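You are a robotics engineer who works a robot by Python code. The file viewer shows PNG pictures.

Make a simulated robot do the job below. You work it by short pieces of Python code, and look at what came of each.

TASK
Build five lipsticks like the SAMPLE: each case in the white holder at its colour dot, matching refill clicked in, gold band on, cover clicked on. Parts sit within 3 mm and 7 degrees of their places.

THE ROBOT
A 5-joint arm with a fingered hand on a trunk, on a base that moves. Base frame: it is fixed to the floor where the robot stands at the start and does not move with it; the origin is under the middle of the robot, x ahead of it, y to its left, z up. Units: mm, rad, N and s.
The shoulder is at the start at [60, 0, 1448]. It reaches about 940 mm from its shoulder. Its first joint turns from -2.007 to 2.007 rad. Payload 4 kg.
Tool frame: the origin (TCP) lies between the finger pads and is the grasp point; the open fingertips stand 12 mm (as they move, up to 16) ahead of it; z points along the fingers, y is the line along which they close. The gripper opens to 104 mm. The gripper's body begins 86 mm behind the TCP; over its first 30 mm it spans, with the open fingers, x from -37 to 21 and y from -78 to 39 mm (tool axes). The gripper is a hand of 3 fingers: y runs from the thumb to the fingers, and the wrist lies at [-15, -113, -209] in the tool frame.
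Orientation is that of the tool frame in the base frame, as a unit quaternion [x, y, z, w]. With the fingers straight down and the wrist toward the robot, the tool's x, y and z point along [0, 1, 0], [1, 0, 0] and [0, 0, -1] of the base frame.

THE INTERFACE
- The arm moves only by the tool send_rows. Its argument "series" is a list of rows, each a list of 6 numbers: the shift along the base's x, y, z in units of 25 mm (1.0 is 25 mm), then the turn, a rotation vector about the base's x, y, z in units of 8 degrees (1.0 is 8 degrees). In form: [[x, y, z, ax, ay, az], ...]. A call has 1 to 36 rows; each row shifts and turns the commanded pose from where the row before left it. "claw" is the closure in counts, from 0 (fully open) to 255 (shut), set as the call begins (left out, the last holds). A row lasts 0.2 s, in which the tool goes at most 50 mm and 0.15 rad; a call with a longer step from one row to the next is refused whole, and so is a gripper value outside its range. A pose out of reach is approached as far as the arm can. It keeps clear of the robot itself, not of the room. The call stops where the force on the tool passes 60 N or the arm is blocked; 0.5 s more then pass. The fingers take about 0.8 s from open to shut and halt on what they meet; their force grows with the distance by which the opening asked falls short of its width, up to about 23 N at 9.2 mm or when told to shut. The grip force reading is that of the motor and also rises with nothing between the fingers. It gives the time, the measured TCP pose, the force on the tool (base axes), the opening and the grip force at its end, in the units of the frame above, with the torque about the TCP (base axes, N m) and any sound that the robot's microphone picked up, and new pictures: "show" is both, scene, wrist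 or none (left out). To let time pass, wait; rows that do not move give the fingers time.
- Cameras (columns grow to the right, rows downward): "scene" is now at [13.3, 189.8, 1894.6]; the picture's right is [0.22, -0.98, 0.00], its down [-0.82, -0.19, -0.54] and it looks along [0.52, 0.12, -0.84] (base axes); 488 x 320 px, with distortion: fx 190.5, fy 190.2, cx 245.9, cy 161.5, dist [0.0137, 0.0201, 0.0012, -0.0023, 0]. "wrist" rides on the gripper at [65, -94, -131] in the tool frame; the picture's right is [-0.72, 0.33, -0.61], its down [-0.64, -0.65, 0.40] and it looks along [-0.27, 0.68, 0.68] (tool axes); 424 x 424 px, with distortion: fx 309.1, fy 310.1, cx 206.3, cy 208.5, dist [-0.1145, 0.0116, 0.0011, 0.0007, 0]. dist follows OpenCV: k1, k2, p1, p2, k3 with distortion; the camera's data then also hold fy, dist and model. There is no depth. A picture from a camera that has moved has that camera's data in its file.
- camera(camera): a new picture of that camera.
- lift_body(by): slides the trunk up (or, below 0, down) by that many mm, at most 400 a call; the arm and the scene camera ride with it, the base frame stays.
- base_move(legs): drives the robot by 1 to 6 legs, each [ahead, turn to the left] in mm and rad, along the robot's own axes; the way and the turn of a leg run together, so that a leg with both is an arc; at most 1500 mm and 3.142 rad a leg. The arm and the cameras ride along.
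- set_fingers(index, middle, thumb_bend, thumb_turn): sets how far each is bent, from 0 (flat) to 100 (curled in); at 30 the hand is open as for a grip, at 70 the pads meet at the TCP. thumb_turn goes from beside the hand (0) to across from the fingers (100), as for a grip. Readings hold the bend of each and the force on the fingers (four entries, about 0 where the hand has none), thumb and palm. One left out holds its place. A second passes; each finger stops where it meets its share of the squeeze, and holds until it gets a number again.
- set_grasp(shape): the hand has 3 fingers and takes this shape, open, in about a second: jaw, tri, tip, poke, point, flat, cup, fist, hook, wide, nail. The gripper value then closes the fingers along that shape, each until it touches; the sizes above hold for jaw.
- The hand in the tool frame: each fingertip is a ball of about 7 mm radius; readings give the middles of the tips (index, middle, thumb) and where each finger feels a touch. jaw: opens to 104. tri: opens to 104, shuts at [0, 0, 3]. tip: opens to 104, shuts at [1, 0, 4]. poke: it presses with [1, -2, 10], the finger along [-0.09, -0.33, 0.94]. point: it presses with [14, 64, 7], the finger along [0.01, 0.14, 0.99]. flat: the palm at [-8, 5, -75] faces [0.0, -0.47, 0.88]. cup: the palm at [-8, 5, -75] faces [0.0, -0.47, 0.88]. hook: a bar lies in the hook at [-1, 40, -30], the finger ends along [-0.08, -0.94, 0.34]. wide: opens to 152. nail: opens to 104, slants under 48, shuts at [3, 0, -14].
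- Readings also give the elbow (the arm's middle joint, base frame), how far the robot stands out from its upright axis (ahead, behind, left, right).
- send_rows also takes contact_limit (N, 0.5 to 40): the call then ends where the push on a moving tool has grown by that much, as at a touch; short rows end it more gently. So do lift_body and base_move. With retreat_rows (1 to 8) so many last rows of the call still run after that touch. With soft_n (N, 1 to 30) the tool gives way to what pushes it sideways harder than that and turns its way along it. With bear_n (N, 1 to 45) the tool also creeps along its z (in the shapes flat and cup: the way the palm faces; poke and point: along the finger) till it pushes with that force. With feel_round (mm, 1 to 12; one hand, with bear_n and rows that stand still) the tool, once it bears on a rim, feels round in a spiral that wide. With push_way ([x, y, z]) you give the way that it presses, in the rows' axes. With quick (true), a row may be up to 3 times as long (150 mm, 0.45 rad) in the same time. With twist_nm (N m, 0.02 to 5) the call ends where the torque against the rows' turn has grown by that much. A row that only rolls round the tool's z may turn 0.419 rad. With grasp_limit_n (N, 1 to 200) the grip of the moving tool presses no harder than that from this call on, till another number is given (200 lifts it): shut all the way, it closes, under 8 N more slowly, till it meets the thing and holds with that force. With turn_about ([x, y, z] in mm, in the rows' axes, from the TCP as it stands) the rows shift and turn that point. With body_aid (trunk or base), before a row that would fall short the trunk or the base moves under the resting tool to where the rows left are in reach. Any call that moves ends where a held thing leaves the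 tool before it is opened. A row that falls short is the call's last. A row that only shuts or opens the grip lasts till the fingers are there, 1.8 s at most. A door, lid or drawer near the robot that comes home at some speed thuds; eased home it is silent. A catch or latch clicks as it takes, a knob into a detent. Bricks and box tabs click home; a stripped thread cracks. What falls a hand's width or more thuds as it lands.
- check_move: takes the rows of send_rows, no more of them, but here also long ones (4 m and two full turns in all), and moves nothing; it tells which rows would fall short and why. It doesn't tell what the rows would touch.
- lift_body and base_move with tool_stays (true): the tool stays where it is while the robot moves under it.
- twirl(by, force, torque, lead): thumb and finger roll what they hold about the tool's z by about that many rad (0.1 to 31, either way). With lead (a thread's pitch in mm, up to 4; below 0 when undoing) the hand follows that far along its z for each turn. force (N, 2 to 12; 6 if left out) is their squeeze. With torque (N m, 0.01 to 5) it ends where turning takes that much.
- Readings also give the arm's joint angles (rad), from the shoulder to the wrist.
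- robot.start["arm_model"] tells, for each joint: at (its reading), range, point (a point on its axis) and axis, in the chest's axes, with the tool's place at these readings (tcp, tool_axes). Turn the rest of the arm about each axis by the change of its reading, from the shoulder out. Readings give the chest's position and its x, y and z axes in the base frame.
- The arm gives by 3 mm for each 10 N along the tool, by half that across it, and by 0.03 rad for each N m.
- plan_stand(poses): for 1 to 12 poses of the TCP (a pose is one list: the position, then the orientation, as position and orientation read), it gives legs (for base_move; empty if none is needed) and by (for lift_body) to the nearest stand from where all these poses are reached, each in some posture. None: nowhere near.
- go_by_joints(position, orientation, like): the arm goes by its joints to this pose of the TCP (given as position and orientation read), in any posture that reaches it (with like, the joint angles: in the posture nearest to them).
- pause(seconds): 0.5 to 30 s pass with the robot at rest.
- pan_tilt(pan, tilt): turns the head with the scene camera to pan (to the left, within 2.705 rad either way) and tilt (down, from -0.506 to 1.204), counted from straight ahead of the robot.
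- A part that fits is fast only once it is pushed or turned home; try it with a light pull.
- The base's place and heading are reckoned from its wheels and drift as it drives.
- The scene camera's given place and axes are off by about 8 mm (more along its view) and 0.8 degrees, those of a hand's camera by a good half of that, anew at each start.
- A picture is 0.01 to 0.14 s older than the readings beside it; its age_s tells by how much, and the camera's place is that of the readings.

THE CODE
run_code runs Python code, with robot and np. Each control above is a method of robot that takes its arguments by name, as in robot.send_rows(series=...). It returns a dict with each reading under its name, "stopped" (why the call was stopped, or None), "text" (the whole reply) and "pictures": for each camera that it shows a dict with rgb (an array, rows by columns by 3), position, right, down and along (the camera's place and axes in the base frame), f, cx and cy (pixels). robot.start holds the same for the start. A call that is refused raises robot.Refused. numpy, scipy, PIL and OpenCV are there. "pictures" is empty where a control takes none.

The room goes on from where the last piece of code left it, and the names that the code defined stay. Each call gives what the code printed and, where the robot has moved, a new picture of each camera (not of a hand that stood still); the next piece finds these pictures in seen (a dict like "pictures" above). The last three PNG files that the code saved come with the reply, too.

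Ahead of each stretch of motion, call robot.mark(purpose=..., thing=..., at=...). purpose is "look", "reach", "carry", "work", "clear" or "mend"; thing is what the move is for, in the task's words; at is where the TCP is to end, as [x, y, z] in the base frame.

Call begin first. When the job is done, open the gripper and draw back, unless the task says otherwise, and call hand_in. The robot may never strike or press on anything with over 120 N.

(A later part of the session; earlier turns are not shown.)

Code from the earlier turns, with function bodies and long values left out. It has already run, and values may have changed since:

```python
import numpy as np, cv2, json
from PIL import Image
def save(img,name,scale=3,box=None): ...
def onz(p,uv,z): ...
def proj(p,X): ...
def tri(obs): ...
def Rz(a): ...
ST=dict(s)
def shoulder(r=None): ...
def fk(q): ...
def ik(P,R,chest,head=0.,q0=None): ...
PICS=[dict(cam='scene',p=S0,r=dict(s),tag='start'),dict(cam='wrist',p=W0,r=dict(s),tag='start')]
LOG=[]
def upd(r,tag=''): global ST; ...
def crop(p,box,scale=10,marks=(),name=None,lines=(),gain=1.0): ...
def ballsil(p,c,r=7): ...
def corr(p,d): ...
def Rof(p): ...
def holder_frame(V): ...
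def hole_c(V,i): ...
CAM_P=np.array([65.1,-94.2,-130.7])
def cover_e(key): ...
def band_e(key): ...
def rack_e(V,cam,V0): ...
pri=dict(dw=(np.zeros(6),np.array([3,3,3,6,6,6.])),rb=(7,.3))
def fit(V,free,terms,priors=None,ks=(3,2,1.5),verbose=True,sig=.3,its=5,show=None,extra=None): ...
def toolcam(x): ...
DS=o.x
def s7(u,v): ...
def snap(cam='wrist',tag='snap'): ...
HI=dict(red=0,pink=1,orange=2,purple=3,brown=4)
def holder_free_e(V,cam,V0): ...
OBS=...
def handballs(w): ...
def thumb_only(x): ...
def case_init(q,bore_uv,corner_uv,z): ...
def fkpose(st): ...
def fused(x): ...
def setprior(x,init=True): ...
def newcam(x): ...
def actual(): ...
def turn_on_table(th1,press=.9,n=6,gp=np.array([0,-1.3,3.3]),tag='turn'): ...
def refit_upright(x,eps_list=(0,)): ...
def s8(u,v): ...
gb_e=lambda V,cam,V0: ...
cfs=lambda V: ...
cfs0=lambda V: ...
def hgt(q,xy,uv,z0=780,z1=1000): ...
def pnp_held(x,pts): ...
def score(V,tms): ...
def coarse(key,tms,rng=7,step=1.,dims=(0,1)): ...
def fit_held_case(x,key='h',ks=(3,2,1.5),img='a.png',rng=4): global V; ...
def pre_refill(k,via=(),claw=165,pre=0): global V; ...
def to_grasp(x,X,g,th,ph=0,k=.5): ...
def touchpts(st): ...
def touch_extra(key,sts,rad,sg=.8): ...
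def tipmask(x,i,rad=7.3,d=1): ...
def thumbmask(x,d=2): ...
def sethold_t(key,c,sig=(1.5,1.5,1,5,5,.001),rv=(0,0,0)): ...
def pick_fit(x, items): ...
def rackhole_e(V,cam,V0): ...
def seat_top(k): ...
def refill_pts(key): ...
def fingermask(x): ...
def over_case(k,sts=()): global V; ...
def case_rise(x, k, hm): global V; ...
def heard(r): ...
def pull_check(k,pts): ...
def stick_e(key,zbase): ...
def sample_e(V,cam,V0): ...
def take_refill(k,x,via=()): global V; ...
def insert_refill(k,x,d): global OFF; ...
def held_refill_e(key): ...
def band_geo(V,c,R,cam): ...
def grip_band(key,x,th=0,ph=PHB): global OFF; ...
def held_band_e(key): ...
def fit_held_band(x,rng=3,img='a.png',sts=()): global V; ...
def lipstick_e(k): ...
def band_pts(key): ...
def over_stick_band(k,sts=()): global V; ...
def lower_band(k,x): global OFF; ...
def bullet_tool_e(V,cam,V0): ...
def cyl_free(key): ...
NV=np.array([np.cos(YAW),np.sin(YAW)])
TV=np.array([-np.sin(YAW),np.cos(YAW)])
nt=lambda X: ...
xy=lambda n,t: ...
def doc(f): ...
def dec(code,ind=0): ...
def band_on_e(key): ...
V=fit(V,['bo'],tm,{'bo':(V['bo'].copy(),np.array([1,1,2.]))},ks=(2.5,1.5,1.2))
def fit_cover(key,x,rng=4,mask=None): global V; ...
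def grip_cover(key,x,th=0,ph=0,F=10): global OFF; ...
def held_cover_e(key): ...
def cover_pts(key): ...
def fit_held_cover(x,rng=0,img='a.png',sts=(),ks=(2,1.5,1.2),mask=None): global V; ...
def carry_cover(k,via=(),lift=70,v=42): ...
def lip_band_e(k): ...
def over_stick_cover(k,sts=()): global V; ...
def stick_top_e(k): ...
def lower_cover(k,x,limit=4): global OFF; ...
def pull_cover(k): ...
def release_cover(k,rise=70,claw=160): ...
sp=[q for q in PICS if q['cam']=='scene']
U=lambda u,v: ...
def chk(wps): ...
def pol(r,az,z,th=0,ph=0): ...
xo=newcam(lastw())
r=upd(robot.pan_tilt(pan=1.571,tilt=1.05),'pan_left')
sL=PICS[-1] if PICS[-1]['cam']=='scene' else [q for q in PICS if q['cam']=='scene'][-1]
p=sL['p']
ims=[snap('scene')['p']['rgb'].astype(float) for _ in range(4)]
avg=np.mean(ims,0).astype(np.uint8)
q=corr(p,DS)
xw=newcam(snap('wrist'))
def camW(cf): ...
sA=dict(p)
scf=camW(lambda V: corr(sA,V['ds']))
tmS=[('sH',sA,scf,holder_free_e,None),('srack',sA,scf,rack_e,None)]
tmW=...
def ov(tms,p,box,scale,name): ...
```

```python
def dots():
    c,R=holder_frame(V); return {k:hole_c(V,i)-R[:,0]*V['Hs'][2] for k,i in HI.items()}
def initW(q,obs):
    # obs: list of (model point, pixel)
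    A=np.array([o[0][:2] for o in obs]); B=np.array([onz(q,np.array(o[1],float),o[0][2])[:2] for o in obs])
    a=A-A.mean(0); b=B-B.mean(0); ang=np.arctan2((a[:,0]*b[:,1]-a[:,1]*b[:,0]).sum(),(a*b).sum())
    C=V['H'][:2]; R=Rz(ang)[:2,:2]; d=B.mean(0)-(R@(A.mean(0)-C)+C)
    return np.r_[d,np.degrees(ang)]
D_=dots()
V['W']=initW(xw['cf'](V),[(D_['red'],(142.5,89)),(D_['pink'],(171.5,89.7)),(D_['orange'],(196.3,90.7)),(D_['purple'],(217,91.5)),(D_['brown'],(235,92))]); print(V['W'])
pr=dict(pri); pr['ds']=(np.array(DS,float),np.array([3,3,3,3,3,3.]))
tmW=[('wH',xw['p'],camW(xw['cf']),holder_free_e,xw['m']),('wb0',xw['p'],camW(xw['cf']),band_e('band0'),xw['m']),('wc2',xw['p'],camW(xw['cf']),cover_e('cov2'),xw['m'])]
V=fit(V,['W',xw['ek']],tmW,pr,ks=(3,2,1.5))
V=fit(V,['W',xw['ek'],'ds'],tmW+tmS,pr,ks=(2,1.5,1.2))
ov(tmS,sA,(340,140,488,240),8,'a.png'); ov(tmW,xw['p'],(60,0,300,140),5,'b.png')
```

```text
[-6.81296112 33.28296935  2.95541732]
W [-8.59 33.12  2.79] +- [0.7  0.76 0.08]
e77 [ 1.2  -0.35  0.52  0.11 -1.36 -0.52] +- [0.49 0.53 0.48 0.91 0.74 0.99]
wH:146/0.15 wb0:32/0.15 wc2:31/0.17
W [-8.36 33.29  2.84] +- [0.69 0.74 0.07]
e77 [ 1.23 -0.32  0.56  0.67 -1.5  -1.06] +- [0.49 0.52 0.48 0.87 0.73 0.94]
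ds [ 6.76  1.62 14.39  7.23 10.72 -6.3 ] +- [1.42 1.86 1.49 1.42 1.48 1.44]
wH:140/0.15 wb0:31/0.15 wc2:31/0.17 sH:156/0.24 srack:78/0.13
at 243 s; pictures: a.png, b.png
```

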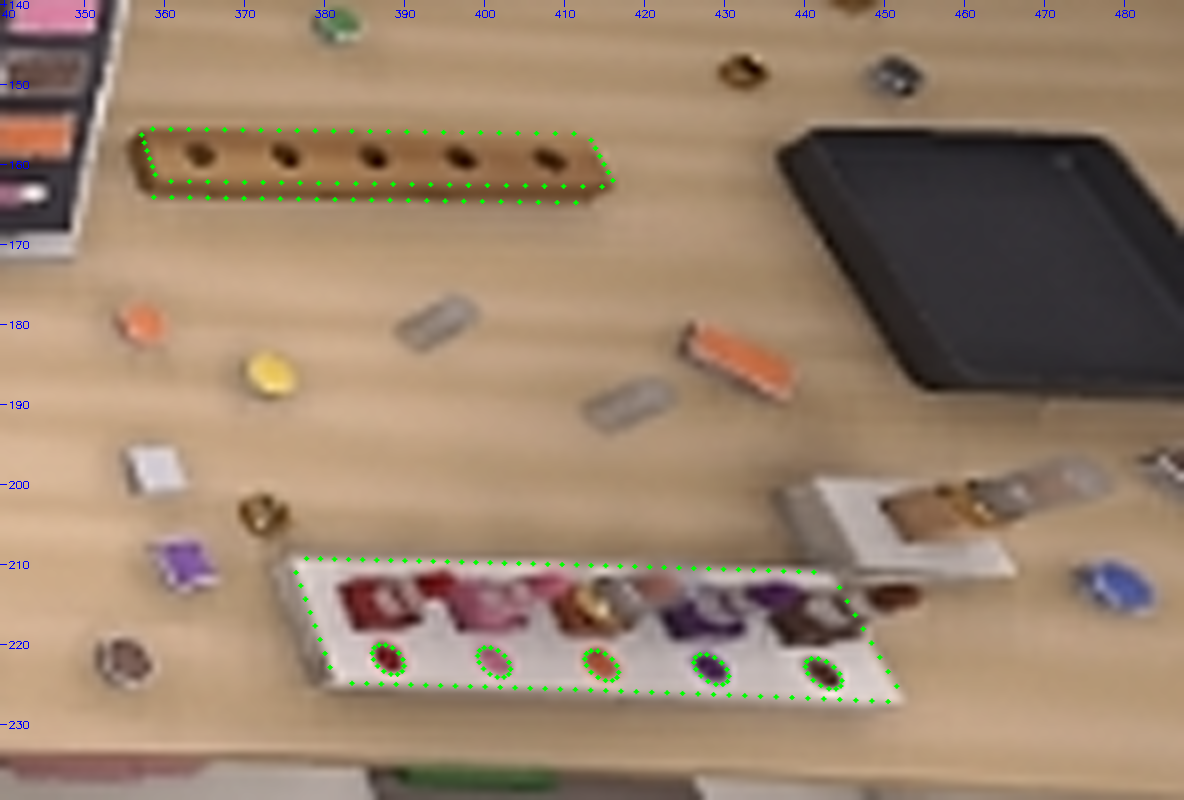

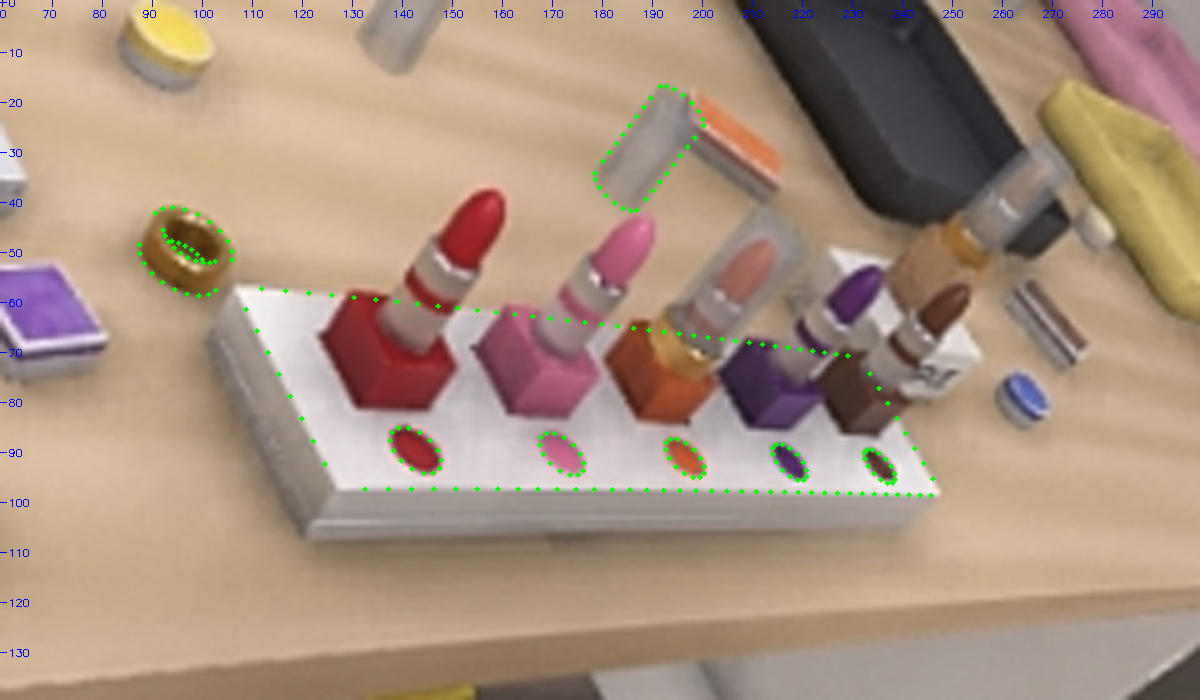

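```python
O2=np.zeros(2); FR=[(O2.copy(),NV.copy(),TV.copy())]
def nt(X): 
    d=np.array(X[:2],float)-O2; return np.array([d@NV,d@TV]).round(1)
def xy(n,t): return O2+NV*n+TV*t
def applyW():
    global O2,NV,TV
    dx,dy,a=V['W']; R=Rz(np.radians(a))[:2,:2]; C=V['H'][:2].copy(); f=lambda P: R@(np.array(P[:2],float)-C)+C+[dx,dy]
    for k in list(V):
        if k in('H','rack') or k.startswith('s_'):
            v=np.array(V[k],float); v[:2]=f(v); v[2]+=a; V[k]=v
        elif k.startswith('cov') or k.startswith('band') or k in('cA','ax'):
            v=np.array(V[k],float); v[:2]=f(v); V[k]=v
    for k in OBS: OBS[k]=(*f(OBS[k]),*OBS[k][2:])
    O2=f(O2); NV=R@NV; TV=R@TV; V['W']=np.zeros(3)
applyW(); FR.append((O2.copy(),NV.copy(),TV.copy()))
def toB(q,fr):
    O,N,T=fr; R=np.array([[N[0],N[1],0],[T[0],T[1],0],[0,0,1.]])
    P=R@(np.array(q['position'])-np.r_[O,0]); Rn=R@Rof(q); q=dict(q); q.update(position=P,right=Rn[:,0],down=Rn[:,1],along=Rn[:,2],_R=Rn); return q
CMD=actual(); CMD[3:]=0; print(CMD, 'shoulder',nt(shoulder()),'heading',np.degrees(ST['robot x, y, heading'][2]-np.arctan2(NV[1],NV[0])))
qL=toB(corr(sA,V['ds']),FR[1]); q1=toB(corr(sp[-1]['p'],DS),FR[0]); q0=toB(corr(sp[0]['p'],DS),FR[0]); qP=toB(corr(sp[36]['p'],DS),FR[0])
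dec(tri)
print(onz(qL,np.array([302.2,137.3]),805))
crop(sp[-1]['p'],(140,110,230,185),12,name='a.png'); crop(sA,(285,115,370,185),12,name='b.png'); crop(sp[36]['p'],(305,160,420,260),10,name='c.png')
```

```text
[  5.27088123 358.30569396 960.27843094   0.           0.        ] shoulder [-54.  647.6] heading -90.08058669981818
def tri ('obs',) : A=np.zeros((3, 3)); b=np.zeros(3); L90:; for in obs; _u=it; p=_u0; uv=_u1; d=ray(p,uv); M=(np.eye(3)-np.outer(d,d)); A=(A+=M); b=(b+=(M@np.array(p['position']))); ->L90; L278:; ?; X=np.linalg.solve(A,b); L360:; for in obs; _u=it; p=_u0; uv=_u1; append float(np.linalg.norm(np.cross((X-np.array(p['position'])),ray(p,uv)))); ->L360; L562:; []; uv=X; p=uv; return (?,p); ?; uv=?; p=?
[868.99381293 431.31952891 805.        ]
at 243 s; pictures: a.png, b.png, c.png
```

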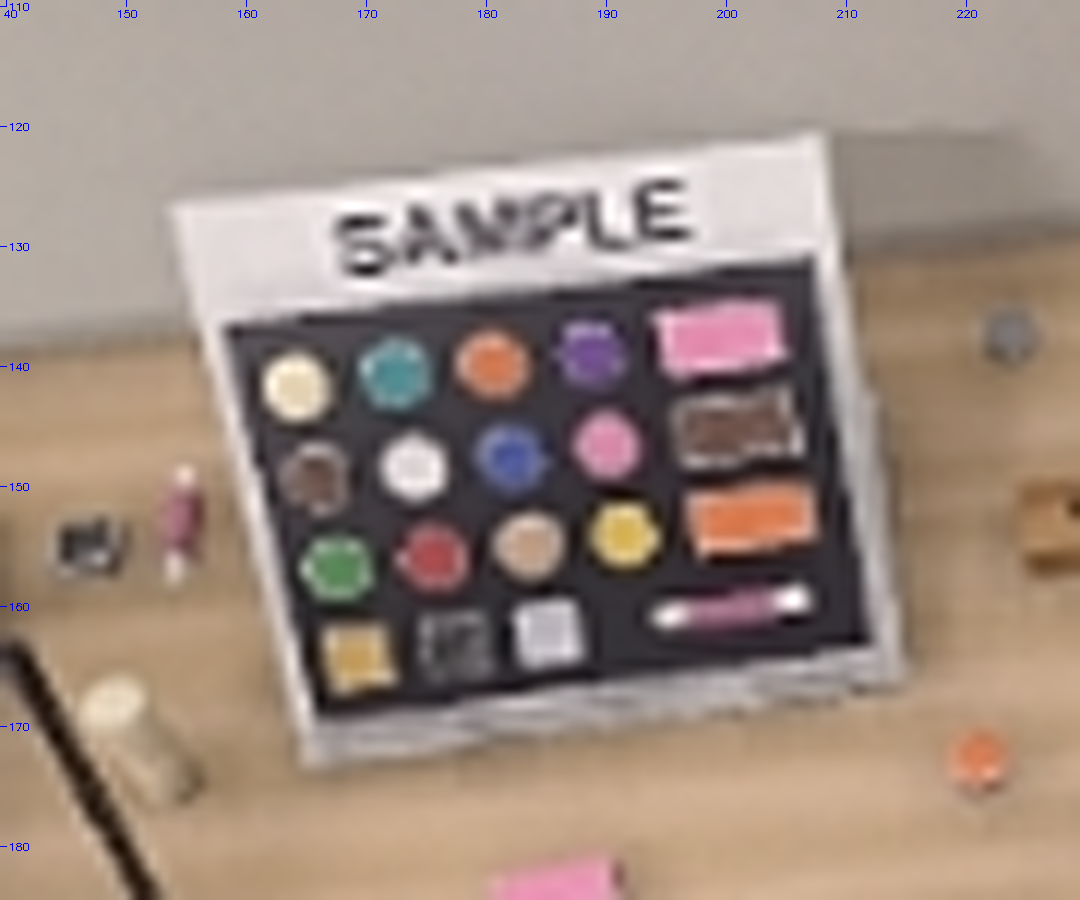

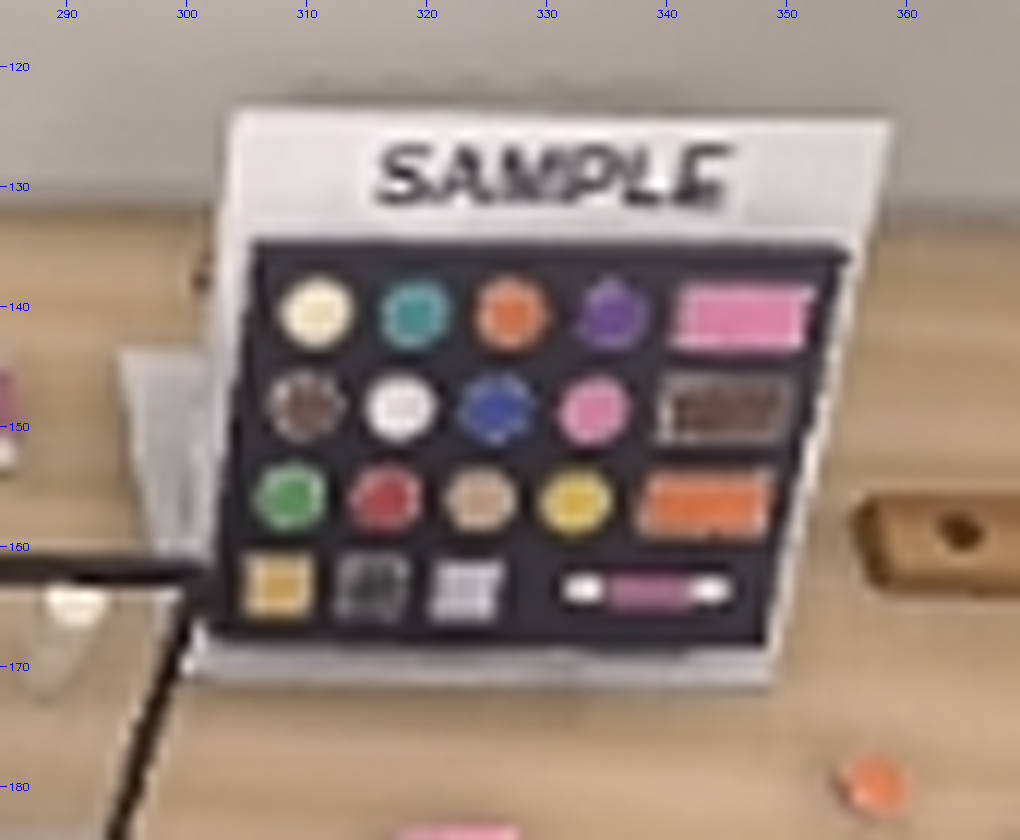

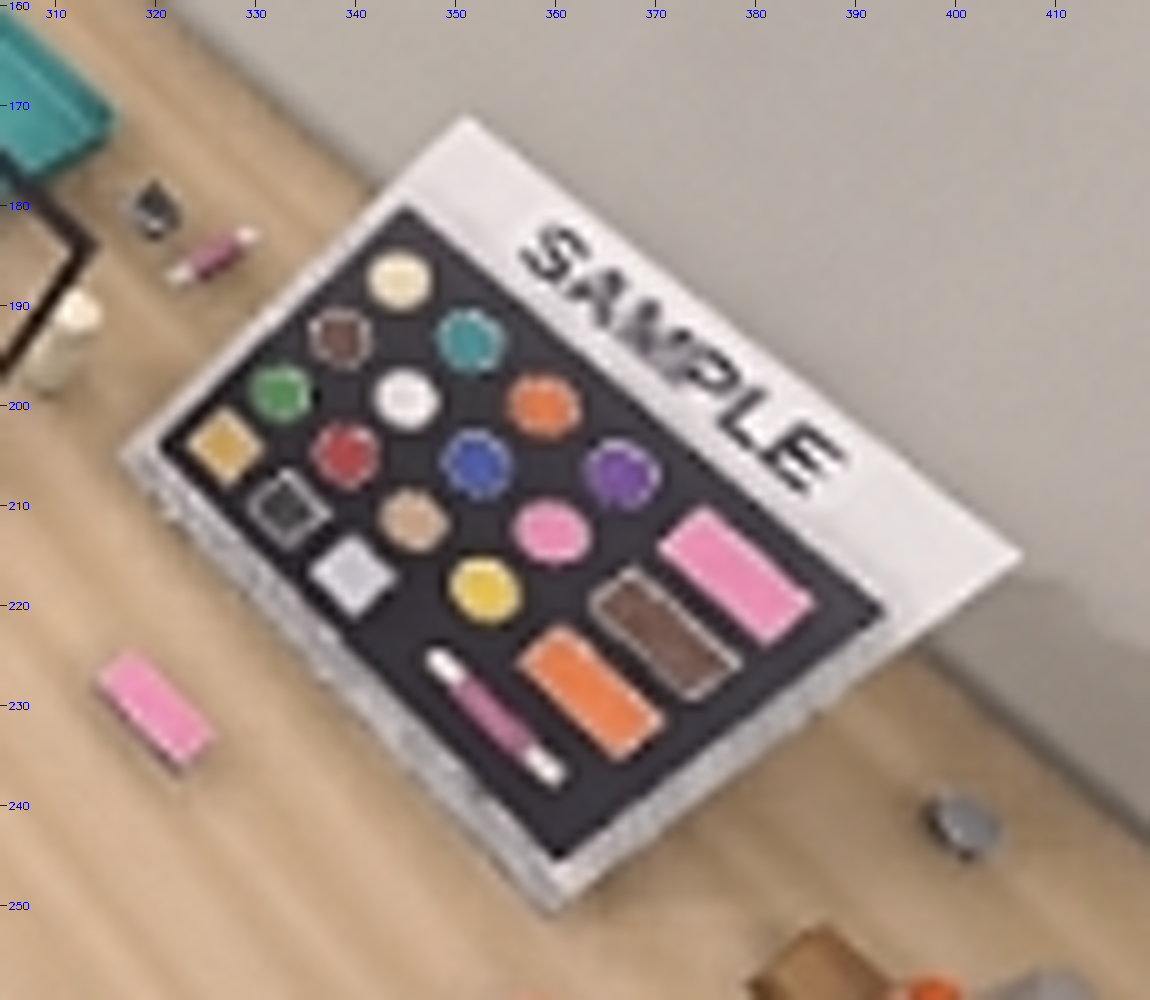

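```python
def cc(box,sc_,u,v): return np.array([box[0]+(u+.5)/sc_-.5, box[1]+(v+.5)/sc_-.5])
A_=lambda u,v:(q1,cc((140,110),12,u,v)); B_=lambda u,v:(qL,cc((285,115),12,u,v)); C_=lambda u,v:(qP,cc((305,160),10,u,v))
def T3(nm,*o):
    X,e=tri(list(o)); print(nm,X.round(1),np.round(e,1)); return X
TL=T3('top left',A_(168,205),B_(232,108),C_(467,112))
TR=T3('top right',A_(825,130),B_(895,120),C_(1025,553))
BL=T3('bottom left',A_(305,772),B_(180,678),C_(118,455))
BR=T3('bottom right',A_(908,682),B_(773,688),C_(552,915))
print('foot back-left',onz(qL,B_(118,350)[1],806).round(1),'foot',onz(qL,B_(150,550)[1],806).round(1))
print('wall',[onz(qL,np.array(u,float),800).round(1) for u in ((270,132.0),(300,132.6),(220,131.2))], onz(q1,A_(100,352)[1],800).round(1), onz(qP,C_(1100,800)[1],800).round(1))
print('band', onz(qL,B_(200,280)[1],803).round(1))
print('pan',onz(qL,np.array([277.5,148.7]),808).round(1),'applicator',onz(qL,np.array([283.7,144.2]),806).round(1),onz(qL,np.array([284.7,152.2]),806).round(1))
print('teal tray',[onz(qL,np.array(u,float),825).round(0) for u in ((237,143.5),(269,144.5),(270,173),(235.7,172.5))])
print('cream',T3('cream top',A_(115,703),B_(75,603),C_(78,310)))
crop(sp[-1]['p'],(40,150,165,245),9,name='a.png'); crop(sp[36]['p'],(235,135,325,230),11,name='c.png');crop(sA,(200,150,310,230),10,name='b.png')
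```

```text
top left [804.5 483.2 992.3] [0.8 1.2 1.4]
top right [804.8 222.9 992.3] [1.8 1.1 1.1]
bottom left [642.8 480.1 813.8] [2.6 2.6 1.2]
bottom right [648.4 222.4 806.1] [0.9 0.3 1.1]
foot back-left [822.4 482.3 806. ] foot [713.6 481.5 806. ]
wall [array([909. , 613.6, 800. ]), array([907.2, 437.4, 800. ]), array([910.3, 906.5, 800. ])] [906.9 597.6 800. ] [911.2 131.1 800. ]
band [866.3 436.9 803. ]
pan [785.9 580.5 808. ] applicator [818.2 542.8 806. ] [764.8 542.4 806. ]
teal tray [array([806., 804., 825.]), array([801., 628., 825.]), array([627., 633., 825.]), array([628., 805., 825.])]
cream top [649.2 536.3 870.8] [1.  0.5 1.4]
cream [649.16277459 536.25091656 870.82566325]
at 243 s; pictures: a.png, c.png, b.png
```

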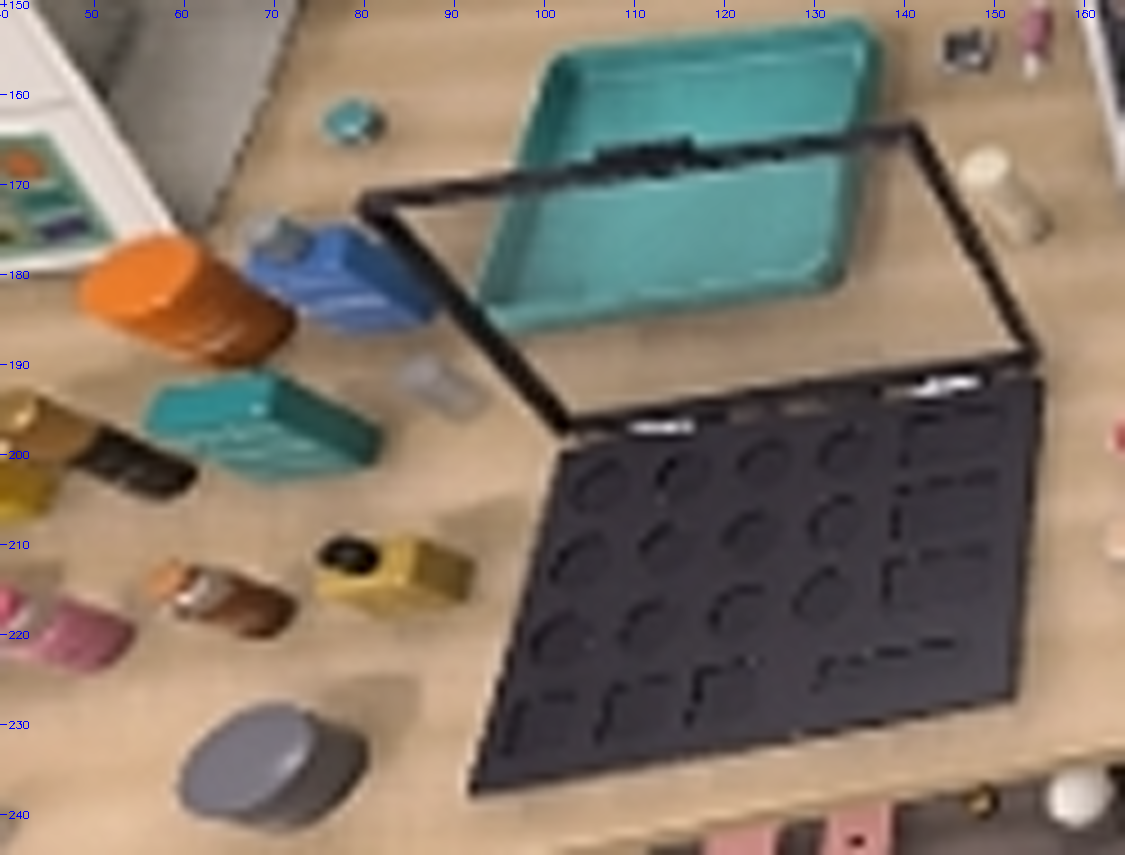

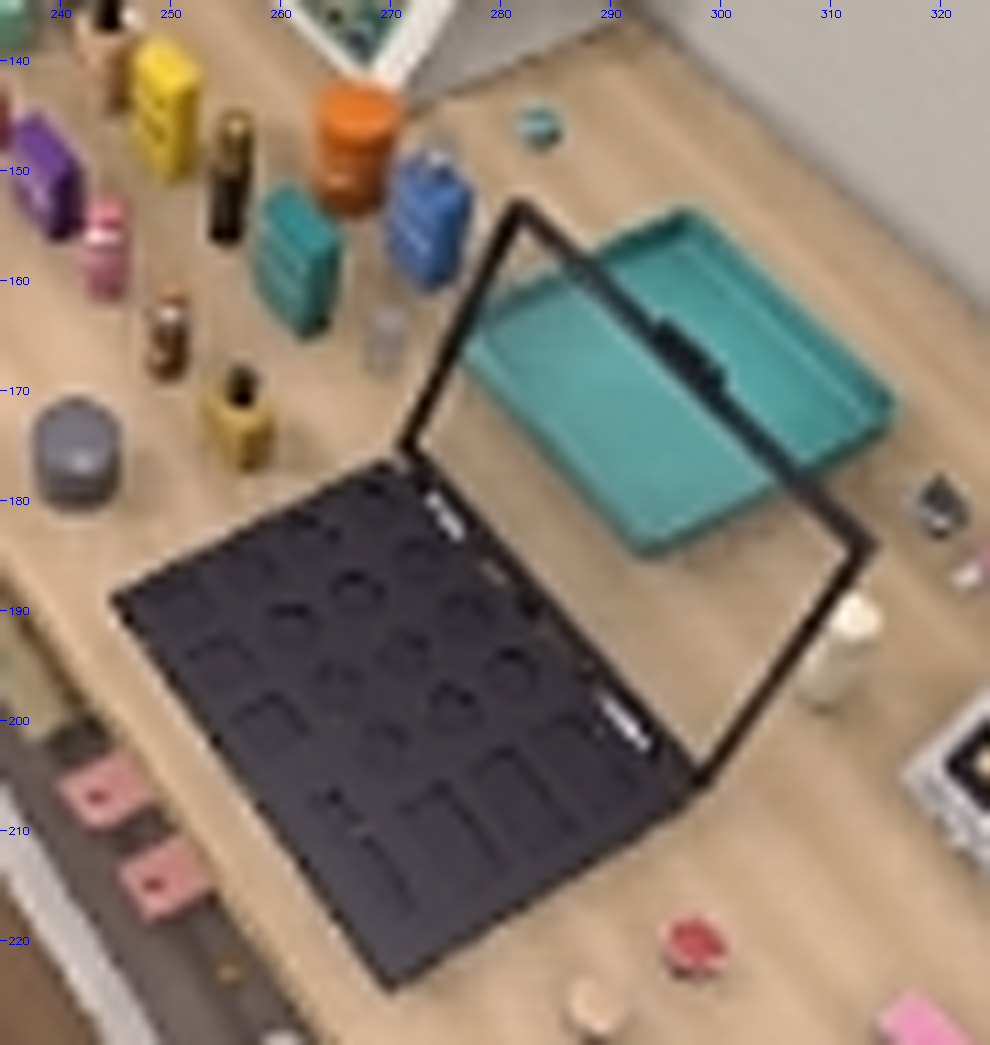

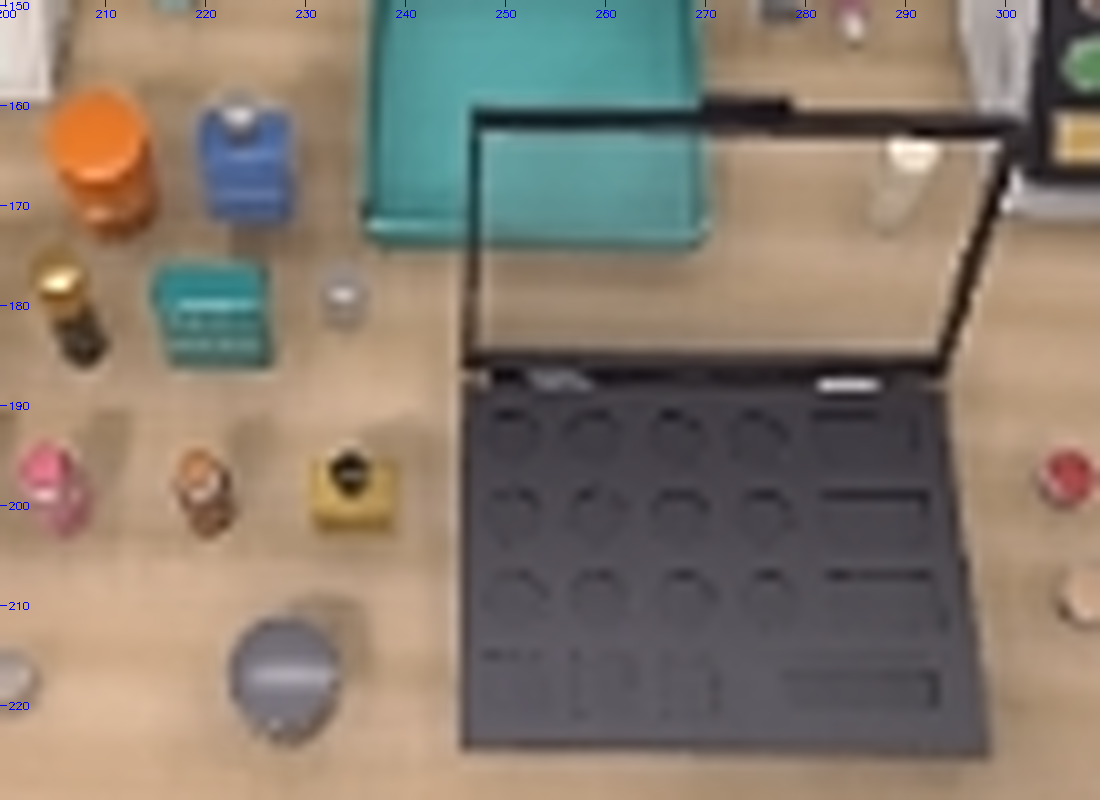

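```python
print(robot.start['arm_model']); dec(fk); dec(ik)
tipl=[(t,l['bend'],l['fingertips'],l['gripper_width']) for t,l in LOG if l.get('shape')=='tip']
for a in tipl[:8]: print(a)
jl=sorted([(l['bend'][0],l['fingertips'],l['gripper_width'],l['bend']) for t,l in LOG if l.get('shape')=='jaw' and l['finger_force']<0.5])
last=-1
for a in jl:
    if a[0]!=last: print(a); last=a[0]
def ovballs(x,B,name,box=(140,110,424,400),sc_=4):
    q=toolcam(x)(V); L=[proj(q,ballsil(q,b[:3],b[3])) if ballsil(q,b[:3],b[3]).shape[1]==3 else ballsil(q,b[:3],b[3]) for b in B if np.linalg.norm(b[:3]-CAM_P)>b[3]+5]
    crop(x['p'],box,sc_,lines=L,name=name,gain=1.3)
ovballs(xo,handballs(38),'a.png')
```

```text
{'at': [-1.23691, 1.76243, 0.0, 2.23158, 0.0, -1.99666, 0.05376], 'range': [[-1.95477, 1.95477], [-0.31416, 2.70526], [0.0, 0.0], [0.03491, 2.56563], [0.0, 0.0], [-2.00713, 2.00713], [-3.00197, 3.00197]], 'point': [[60.0, -0.3, -99.9], [60.0, -0.3, 0.1], [92.8, 94.2, -19.3], [166.8, 307.8, -101.2], [146.9, 250.3, -204.1], [87.4, 78.8, -362.8], [108.3, 139.0, -391.7]], 'axis': [[0.0, 0.0002, -1.0], [-0.9448, 0.3276, 0.0001], [0.0, 0.0, 0.0], [-0.9448, 0.3276, 0.0001], [0.0, 0.0, 0.0], [-0.9448, 0.3276, 0.0001], [0.2983, 0.8602, -0.4136]], 'slides': [False, False, False, False, False, False, False], 'tcp': [136.9, 273.4, -491.5], 'tool_axes': [[-0.9361, 0.3482, 0.049], [0.3282, 0.8153, 0.4771], [0.1262, 0.4627, -0.8775]]}
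def fk ('q',) : R=np.array(AM['tool_axes']).T; p=np.array(AM['tcp']); el=np.array(AM['point'][3]); L222:; for in range(6,-1,-1); i=it; ax=np.array(AM['axis'][i]); IF_FALSE (np.linalg.norm(ax)<0.5) ->L364; ->L222; L364:; Ri=Rot.from_rotvec(((ax/np.linalg.norm(ax))*(q[i]-AM['at'][i]))).as_matrix(); o=np.array(AM['point'][i]); p=(o+(Ri@(p-o))); R=(Ri@R); ->L222; L626:; ?; return (p,R)
def ik ('P', 'R', 'chest', 'head', 'q0') : Pc=(Rz(-head)@(np.array(P)-chest)); Rc=(Rz(-head)@R); f=<f#1>; x0=[-np.arctan2(Pc[1],(Pc[0]-60)),0.8,1.8,0,0]; o=least_squares(f,x0); return (o.x,np.linalg.norm(o.fun))
   def f ('x',) : q=[x[0],x[1],0,x[2],0,x[3],x[4]]; _u=fk(q); p=_u0; Rr=_u1; return np.r_[((p-Pc),(200*Rot.from_matrix((Rr@Rc.T)).as_rotvec()))]
('tip', [32.0, 90.0, 34.0, 98.0], [[0.8, 57.8, 3.2], [-8.9, -4.0, -41.7], [0.1, -58.1, 1.9]], 92.1)
('at_brown', [51.0, 93.0, 51.0, 100.0], [[-0.2, 32.0, 4.0], [-9.0, -3.6, -47.0], [-0.6, -33.8, 3.3]], 49.6)
('twirl', [59.0, 92.0, 63.0, 100.0], [[8.8, 21.6, 3.7], [-9.0, -2.8, -45.9], [-8.8, -23.1, 2.5]], 27.6)
('at_brown2', [49.0, 93.0, 51.0, 100.0], [[-0.5, 34.6, 4.4], [-8.7, -4.0, -46.3], [0.4, -34.7, 3.2]], 52.1)
('adj', [49.0, 93.0, 51.0, 100.0], [[-0.5, 34.6, 4.4], [-8.7, -4.0, -46.3], [0.4, -34.7, 3.2]], 52.1)
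('grip_brown', [62.0, 96.0, 63.0, 100.0], [[0.8, 16.0, 4.3], [-8.5, -4.0, -51.6], [-0.2, -18.8, 2.2]], 16.7)
('turn', [62.0, 98.0, 63.0, 100.0], [[0.8, 16.0, 4.3], [-8.8, -3.9, -54.9], [-0.2, -18.8, 2.2]], 17.2)
('turn', [62.0, 98.0, 63.0, 100.0], [[0.8, 16.0, 4.3], [-8.8, -3.9, -54.9], [-0.2, -18.8, 2.2]], 17.2)
(30.0, [[5.8, 58.8, 3.1], [-10.9, 59.6, 5.3], [0.6, -59.1, 2.0]], 103.7, [30.0, 30.0, 30.0, 97.0])
(31.0, [[6.1, 56.6, 3.3], [-11.0, 59.2, 3.7], [0.3, -58.5, 1.2]], 97.3, [31.0, 30.0, 34.0, 97.0])
(32.0, [[6.4, 55.4, 4.0], [-10.6, 52.9, 5.3], [0.2, -59.4, 2.5]], 95.4, [32.0, 34.0, 34.0, 98.0])
(52.0, [[5.8, 30.7, 4.6], [-11.2, 31.1, 3.7], [0.1, -31.7, 3.0]], 47.0, [52.0, 52.0, 52.0, 100.0])
(53.0, [[6.5, 28.8, 4.1], [-10.9, 27.9, 3.8], [0.0, -29.7, 2.8]], 41.8, [53.0, 54.0, 55.0, 100.0])
(55.0, [[5.8, 26.3, 4.3], [-10.9, 26.1, 3.8], [-0.1, -27.5, 3.1]], 37.5, [55.0, 55.0, 56.0, 100.0])
(56.0, [[5.6, 26.5, 4.4], [-9.7, 25.8, 3.3], [-0.1, -26.0, 3.1]], 37.8, [56.0, 56.0, 56.0, 100.0])
(59.0, [[7.0, 22.2, 2.9], [-11.5, 23.8, 3.6], [0.9, -20.8, 3.2]], 34.7, [59.0, 58.0, 58.0, 100.0])
at 243 s; pictures: a.png
```

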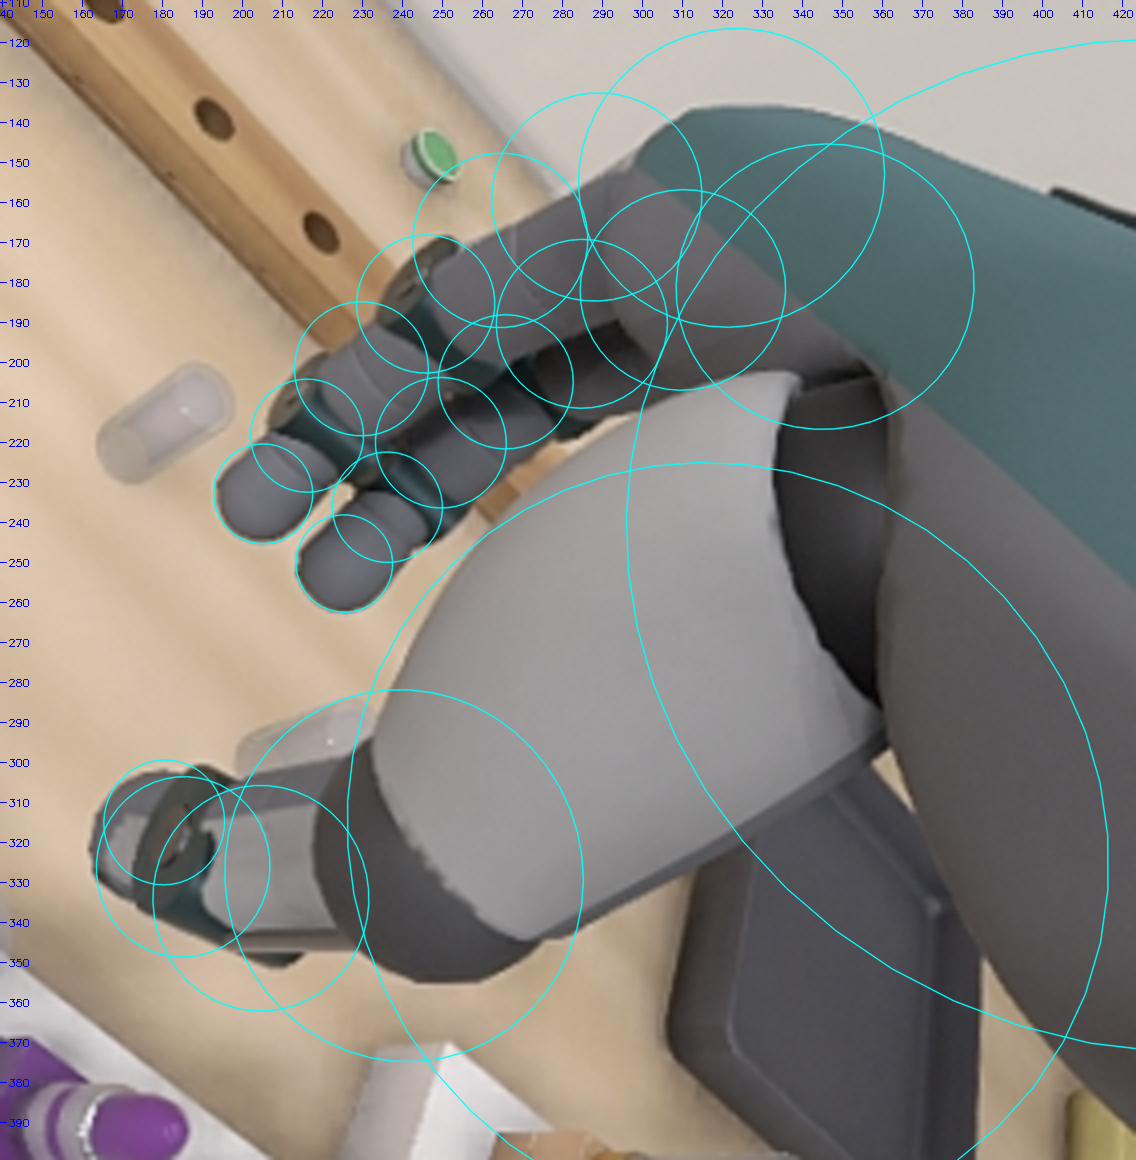

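```python
rowsS=[]
for t,l in LOG:
    if 'stands out' not in l or 'chest axes' not in l: continue
    bx,by,h=l['robot x, y, heading']; P,R=fkpose(l)
    for j,ang in ((0,0),(2,np.pi/2),(3,-np.pi/2)):
        u=np.array([np.cos(h+ang),np.sin(h+ang),0]); ext=l['stands out'][j]-(P[:2]-[bx,by])@u[:2]
        if l['stands out'][j]>330 and ext<130: rowsS.append((l['shape'],round(l['gripper_width']),l['bend'][1],j,(R.T@u).round(2).tolist(),round(ext,1),t))
for a in sorted(rowsS,key=lambda a:(a[3],a[0],a[2],a[4][0]))[::2]: print(a)
```

```text
('jaw', 97, 30.0, 0, [-0.6, 0.8, -0.01], np.float64(74.4), 'pan')
('jaw', 104, 30.0, 0, [-0.57, 0.82, -0.0], np.float64(73.9), 'look1')
('jaw', 95, 34.0, 0, [-0.6, 0.8, -0.01], np.float64(73.4), 'jaw')
('jaw', 46, 52.0, 0, [-0.79, 0.6, -0.13], np.float64(59.6), 'trunk')
('jaw', 46, 52.0, 0, [-0.46, 0.89, -0.03], np.float64(68.9), 'clear_orange')
('jaw', 45, 52.0, 0, [-0.39, 0.92, -0.02], np.float64(70.3), 'pre_orange')
('jaw', 47, 52.0, 0, [0.4, 0.92, -0.02], np.float64(58.2), 'pre_purple')
('jaw', 42, 54.0, 0, [-0.79, 0.6, -0.14], np.float64(59.6), 'pre_pink')
('jaw', 38, 55.0, 0, [-0.56, 0.83, 0.02], np.float64(64.0), 'pre_band1')
('jaw', 38, 55.0, 0, [-0.56, 0.83, 0.02], np.float64(64.3), 'pan')
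('jaw', 39, 55.0, 0, [-0.55, 0.84, -0.0], np.float64(65.9), 'pre_cov3')
('jaw', 38, 55.0, 0, [-0.49, 0.87, -0.0], np.float64(65.7), 'rel_orange')
('jaw', 38, 55.0, 0, [-0.49, 0.87, -0.0], np.float64(63.2), 'pan_left')
('jaw', 38, 56.0, 0, [-0.59, 0.8, -0.0], np.float64(64.1), 'pre_rorange')
('jaw', 37, 56.0, 0, [-0.53, 0.85, -0.0], np.float64(65.4), 'at_rred')
('jaw', 36, 56.0, 0, [-0.46, 0.89, -0.01], np.float64(65.6), 'at_rpurple')
('jaw', 37, 56.0, 0, [-0.38, 0.93, -0.01], np.float64(67.1), 'at_rbrown')
('jaw', 38, 56.0, 0, [-0.29, 0.96, -0.0], np.float64(66.8), 'at_rpink')
('jaw', 21, 61.0, 0, [-0.41, 0.91, -0.01], np.float64(60.8), 'over_orange')
('jaw', 20, 62.0, 0, [-0.79, 0.6, -0.14], np.float64(55.6), 'grip_pink')
('jaw', 21, 62.0, 0, [0.4, 0.92, -0.02], np.float64(50.7), 'grip_purple')
('jaw', 20, 63.0, 0, [-0.39, 0.92, -0.06], np.float64(60.6), 'over_pink')
('jaw', 18, 63.0, 0, [-0.35, 0.94, 0.0], np.float64(59.1), 'in_purple')
('jaw', 17, 64.0, 0, [-0.56, 0.83, 0.02], np.float64(57.9), 'lift_band1')
('jaw', 17, 64.0, 0, [-0.49, 0.87, -0.01], np.float64(58.6), 'over_b1')
('jaw', 17, 64.0, 0, [-0.46, 0.89, -0.0], np.float64(58.6), 'on_borange')
('jaw', 15, 65.0, 0, [-0.5, 0.87, 0.02], np.float64(57.6), 'on_corange')
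('jaw', 15, 65.0, 0, [-0.5, 0.87, 0.02], np.float64(57.8), 'down_orange')
('jaw', 9, 66.0, 0, [-0.59, 0.8, -0.0], np.float64(55.0), 'grip_rorange')
('jaw', 5, 67.0, 0, [-0.77, 0.64, 0.03], np.float64(49.0), 'over_rred')
('jaw', 9, 67.0, 0, [-0.56, 0.83, 0.02], np.float64(55.2), 'over_rorange')
('jaw', 7, 67.0, 0, [-0.56, 0.83, 0.03], np.float64(55.3), 'pull_orange')
('jaw', 10, 67.0, 0, [-0.53, 0.85, -0.0], np.float64(56.4), 'grip_rred')
('jaw', 8, 67.0, 0, [-0.46, 0.89, -0.0], np.float64(56.1), 'grip_rpurple')
('jaw', 7, 67.0, 0, [-0.43, 0.9, 0.02], np.float64(56.3), 'in_rpurple')
('jaw', 6, 67.0, 0, [-0.27, 0.96, 0.01], np.float64(57.3), 'in_rbrown')
('jaw', 6, 67.0, 0, [-0.27, 0.96, 0.01], np.float64(56.9), 'down')
('jaw', 6, 68.0, 0, [-0.77, 0.64, 0.03], np.float64(48.6), 'pull_rred')
('jaw', 7, 68.0, 0, [-0.65, 0.76, 0.02], np.float64(52.2), 'over_rpink')
('jaw', 6, 68.0, 0, [-0.56, 0.83, -0.0], np.float64(54.6), 'pull_pink')
('jaw', 7, 68.0, 0, [-0.43, 0.9, 0.02], np.float64(55.1), 'down')
('jaw', 8, 69.0, 0, [-0.56, 0.83, -0.0], np.float64(54.9), 'in_rpink')
('tip', 28, 92.0, 0, [-0.62, 0.78, -0.0], np.float64(47.0), 'twirl')
('tip', 47, 93.0, 0, [-0.6, 0.8, -0.01], np.float64(49.6), 'to_rack')
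('tip', 52, 93.0, 0, [-0.46, 0.89, -0.07], np.float64(53.7), 'adj')
('tip', 54, 93.0, 0, [-0.12, 0.99, 0.06], np.float64(50.3), 'at_red2')
('tip', 52, 93.0, 0, [0.46, 0.89, 0.0], np.float64(51.1), 'pre_red')
('tip', 42, 93.0, 0, [0.67, 0.72, 0.18], np.float64(39.7), 'at_red3')
('tip', 31, 95.0, 0, [0.46, 0.89, 0.0], np.float64(45.3), 'grip_red')
('tip', 17, 96.0, 0, [-0.18, 0.98, 0.1], np.float64(36.0), 'grip_red2')
('tip', 17, 98.0, 0, [-0.83, 0.53, 0.19], np.float64(31.6), 'turn')
('tip', 14, 99.0, 0, [0.72, 0.65, 0.25], np.float64(26.1), 'turn')
('tip', 16, 100.0, 0, [-0.4, 0.91, 0.06], np.float64(41.0), 'in_brown')
('tip', 20, 100.0, 0, [-0.4, 0.91, -0.1], np.float64(57.2), 'in_red')
('jaw', 97, 30.0, 2, [0.8, 0.6, -0.0], np.float64(49.6), 'pan')
('jaw', 46, 52.0, 2, [0.59, 0.8, 0.09], np.float64(48.1), 'hi_pink')
('jaw', 47, 52.0, 2, [0.82, 0.58, -0.0], np.float64(43.0), 'to_brown')
('jaw', 42, 54.0, 2, [0.59, 0.8, 0.1], np.float64(45.3), 'at_pink')
('jaw', 38, 55.0, 2, [0.83, 0.56, 0.02], np.float64(41.8), 'pan')
('jaw', 38, 55.0, 2, [0.83, 0.56, 0.02], np.float64(41.8), 'at_band1')
('jaw', 39, 55.0, 2, [0.84, 0.55, 0.0], np.float64(41.6), 'at_cov3')
('jaw', 38, 56.0, 2, [0.8, 0.59, -0.0], np.float64(42.3), 'at_rorange')
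('jaw', 36, 56.0, 2, [0.89, 0.46, -0.0], np.float64(37.2), 'pre_rpurple')
('jaw', 35, 58.0, 2, [0.85, 0.53, -0.0], np.float64(38.4), 'pre_rred')
('jaw', 17, 64.0, 2, [0.83, 0.56, 0.02], np.float64(38.3), 'grip_band1')
('jaw', 14, 64.0, 2, [0.84, 0.55, 0.0], np.float64(38.6), 'grip_cov3')
('jaw', 5, 67.0, 2, [0.64, 0.77, -0.04], np.float64(45.6), 'over_rred')
('jaw', 10, 67.0, 2, [0.85, 0.53, -0.0], np.float64(38.9), 'grip_rred')
('jaw', 8, 67.0, 2, [0.89, 0.46, -0.0], np.float64(38.2), 'grip_rpurple')
('jaw', 6, 68.0, 2, [0.64, 0.77, -0.03], np.float64(44.1), 'pull_rred')
('tip', 92, 90.0, 2, [0.82, 0.57, -0.0], np.float64(42.3), 'tip')
('tip', 50, 93.0, 2, [0.78, 0.62, -0.0], np.float64(39.6), 'at_brown')
('tip', 52, 93.0, 2, [0.87, 0.48, 0.12], np.float64(29.7), 'at_brown2')
('tip', 17, 96.0, 2, [0.87, 0.46, 0.14], np.float64(23.9), 'grip_brown')
('tip', 17, 98.0, 2, [0.6, 0.8, -0.09], np.float64(48.2), 'turn')
at 243 s; pictures: none, as the robot has not moved
```

```python
A_=lambda u,v:(q1,cc((40,150),9,u,v)); B_=lambda u,v:(qL,cc((200,150),10,u,v)); C_=lambda u,v:(qP,cc((235,135),11,u,v))
L1=T3('lid top left',A_(360,200),B_(473,112),C_(518,202))
L2=T3('lid top right',A_(918,125),B_(1018,122),C_(875,543))
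L3=T3('lid bot left',A_(560,435),B_(463,372),C_(400,445))
L4=T3('lid bot right',A_(1040,358),B_(945,378),C_(703,783))
T3('lid tab',A_(645,148),B_(748,102),C_(692,352))
T3('cA top',A_(418,375),B_(343,290),C_(387,320))
T3('blue cap',A_(278,232),B_(240,110),C_(437,160))
T3('teal top',A_(210,398),B_(208,283),C_(297,207))
T3('yellow cap',A_(347,553),B_(350,468),C_(240,378))
T3('orange top',A_(140,282),B_(97,135),C_(357,105))
print('blue front-bottom',onz(qL,B_(205,228)[1],800).round(),onz(qL,B_(293,228)[1],800).round(),'teal',onz(qL,B_(168,368)[1],800).round(),onz(qL,B_(273,368)[1],800).round(),'yellow',onz(qL,B_(313,533)[1],800).round(),onz(qL,B_(395,533)[1],800).round())
wp={q['tag']:q for q in PICS if q['cam']=='wrist'}
Image.fromarray(np.hstack([crop(wp['pre_cov3']['p'],(0,0,130,200),4),crop(wp['grip_cov3']['p'],(0,0,130,200),4)])).save('a.png')
crop(wp['grip_cov3']['p'],(160,265,280,350),10,name='b.png',gain=1.4)
```

```text
lid top left [599.5 752.2 984.3] [1.6 3.3 3.4]
lid top right [603.8 520.3 980.6] [0.4 0.2 0.2]
lid bot left [551.8 753.8 821.5] [1.3 1.4 1.5]
lid bot right [554.6 520.3 820.8] [0.8 1.6 1.1]
lid tab [605.8 636.1 986.8] [0.9 2.  2.5]
cA top [583.1 811.7 846.9] [1.4 1.1 2.3]
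blue cap [650.4 861.7 894.1] [0.9 4.9 5.5]
teal top [564.6 871.4 887.8] [1.7 3.2 3.8]
yellow cap [484.8 804.9 864.4] [1.2 4.1 2.9]
orange top [645.4 931.2 878. ] [2.1 4.6 2.5]
blue front-bottom [641. 887. 800.] [641. 841. 800.] teal [563. 899. 800.] [563. 847. 800.] yellow [480. 824. 800.] [480. 785. 800.]
at 243 s; pictures: a.png, b.png
```

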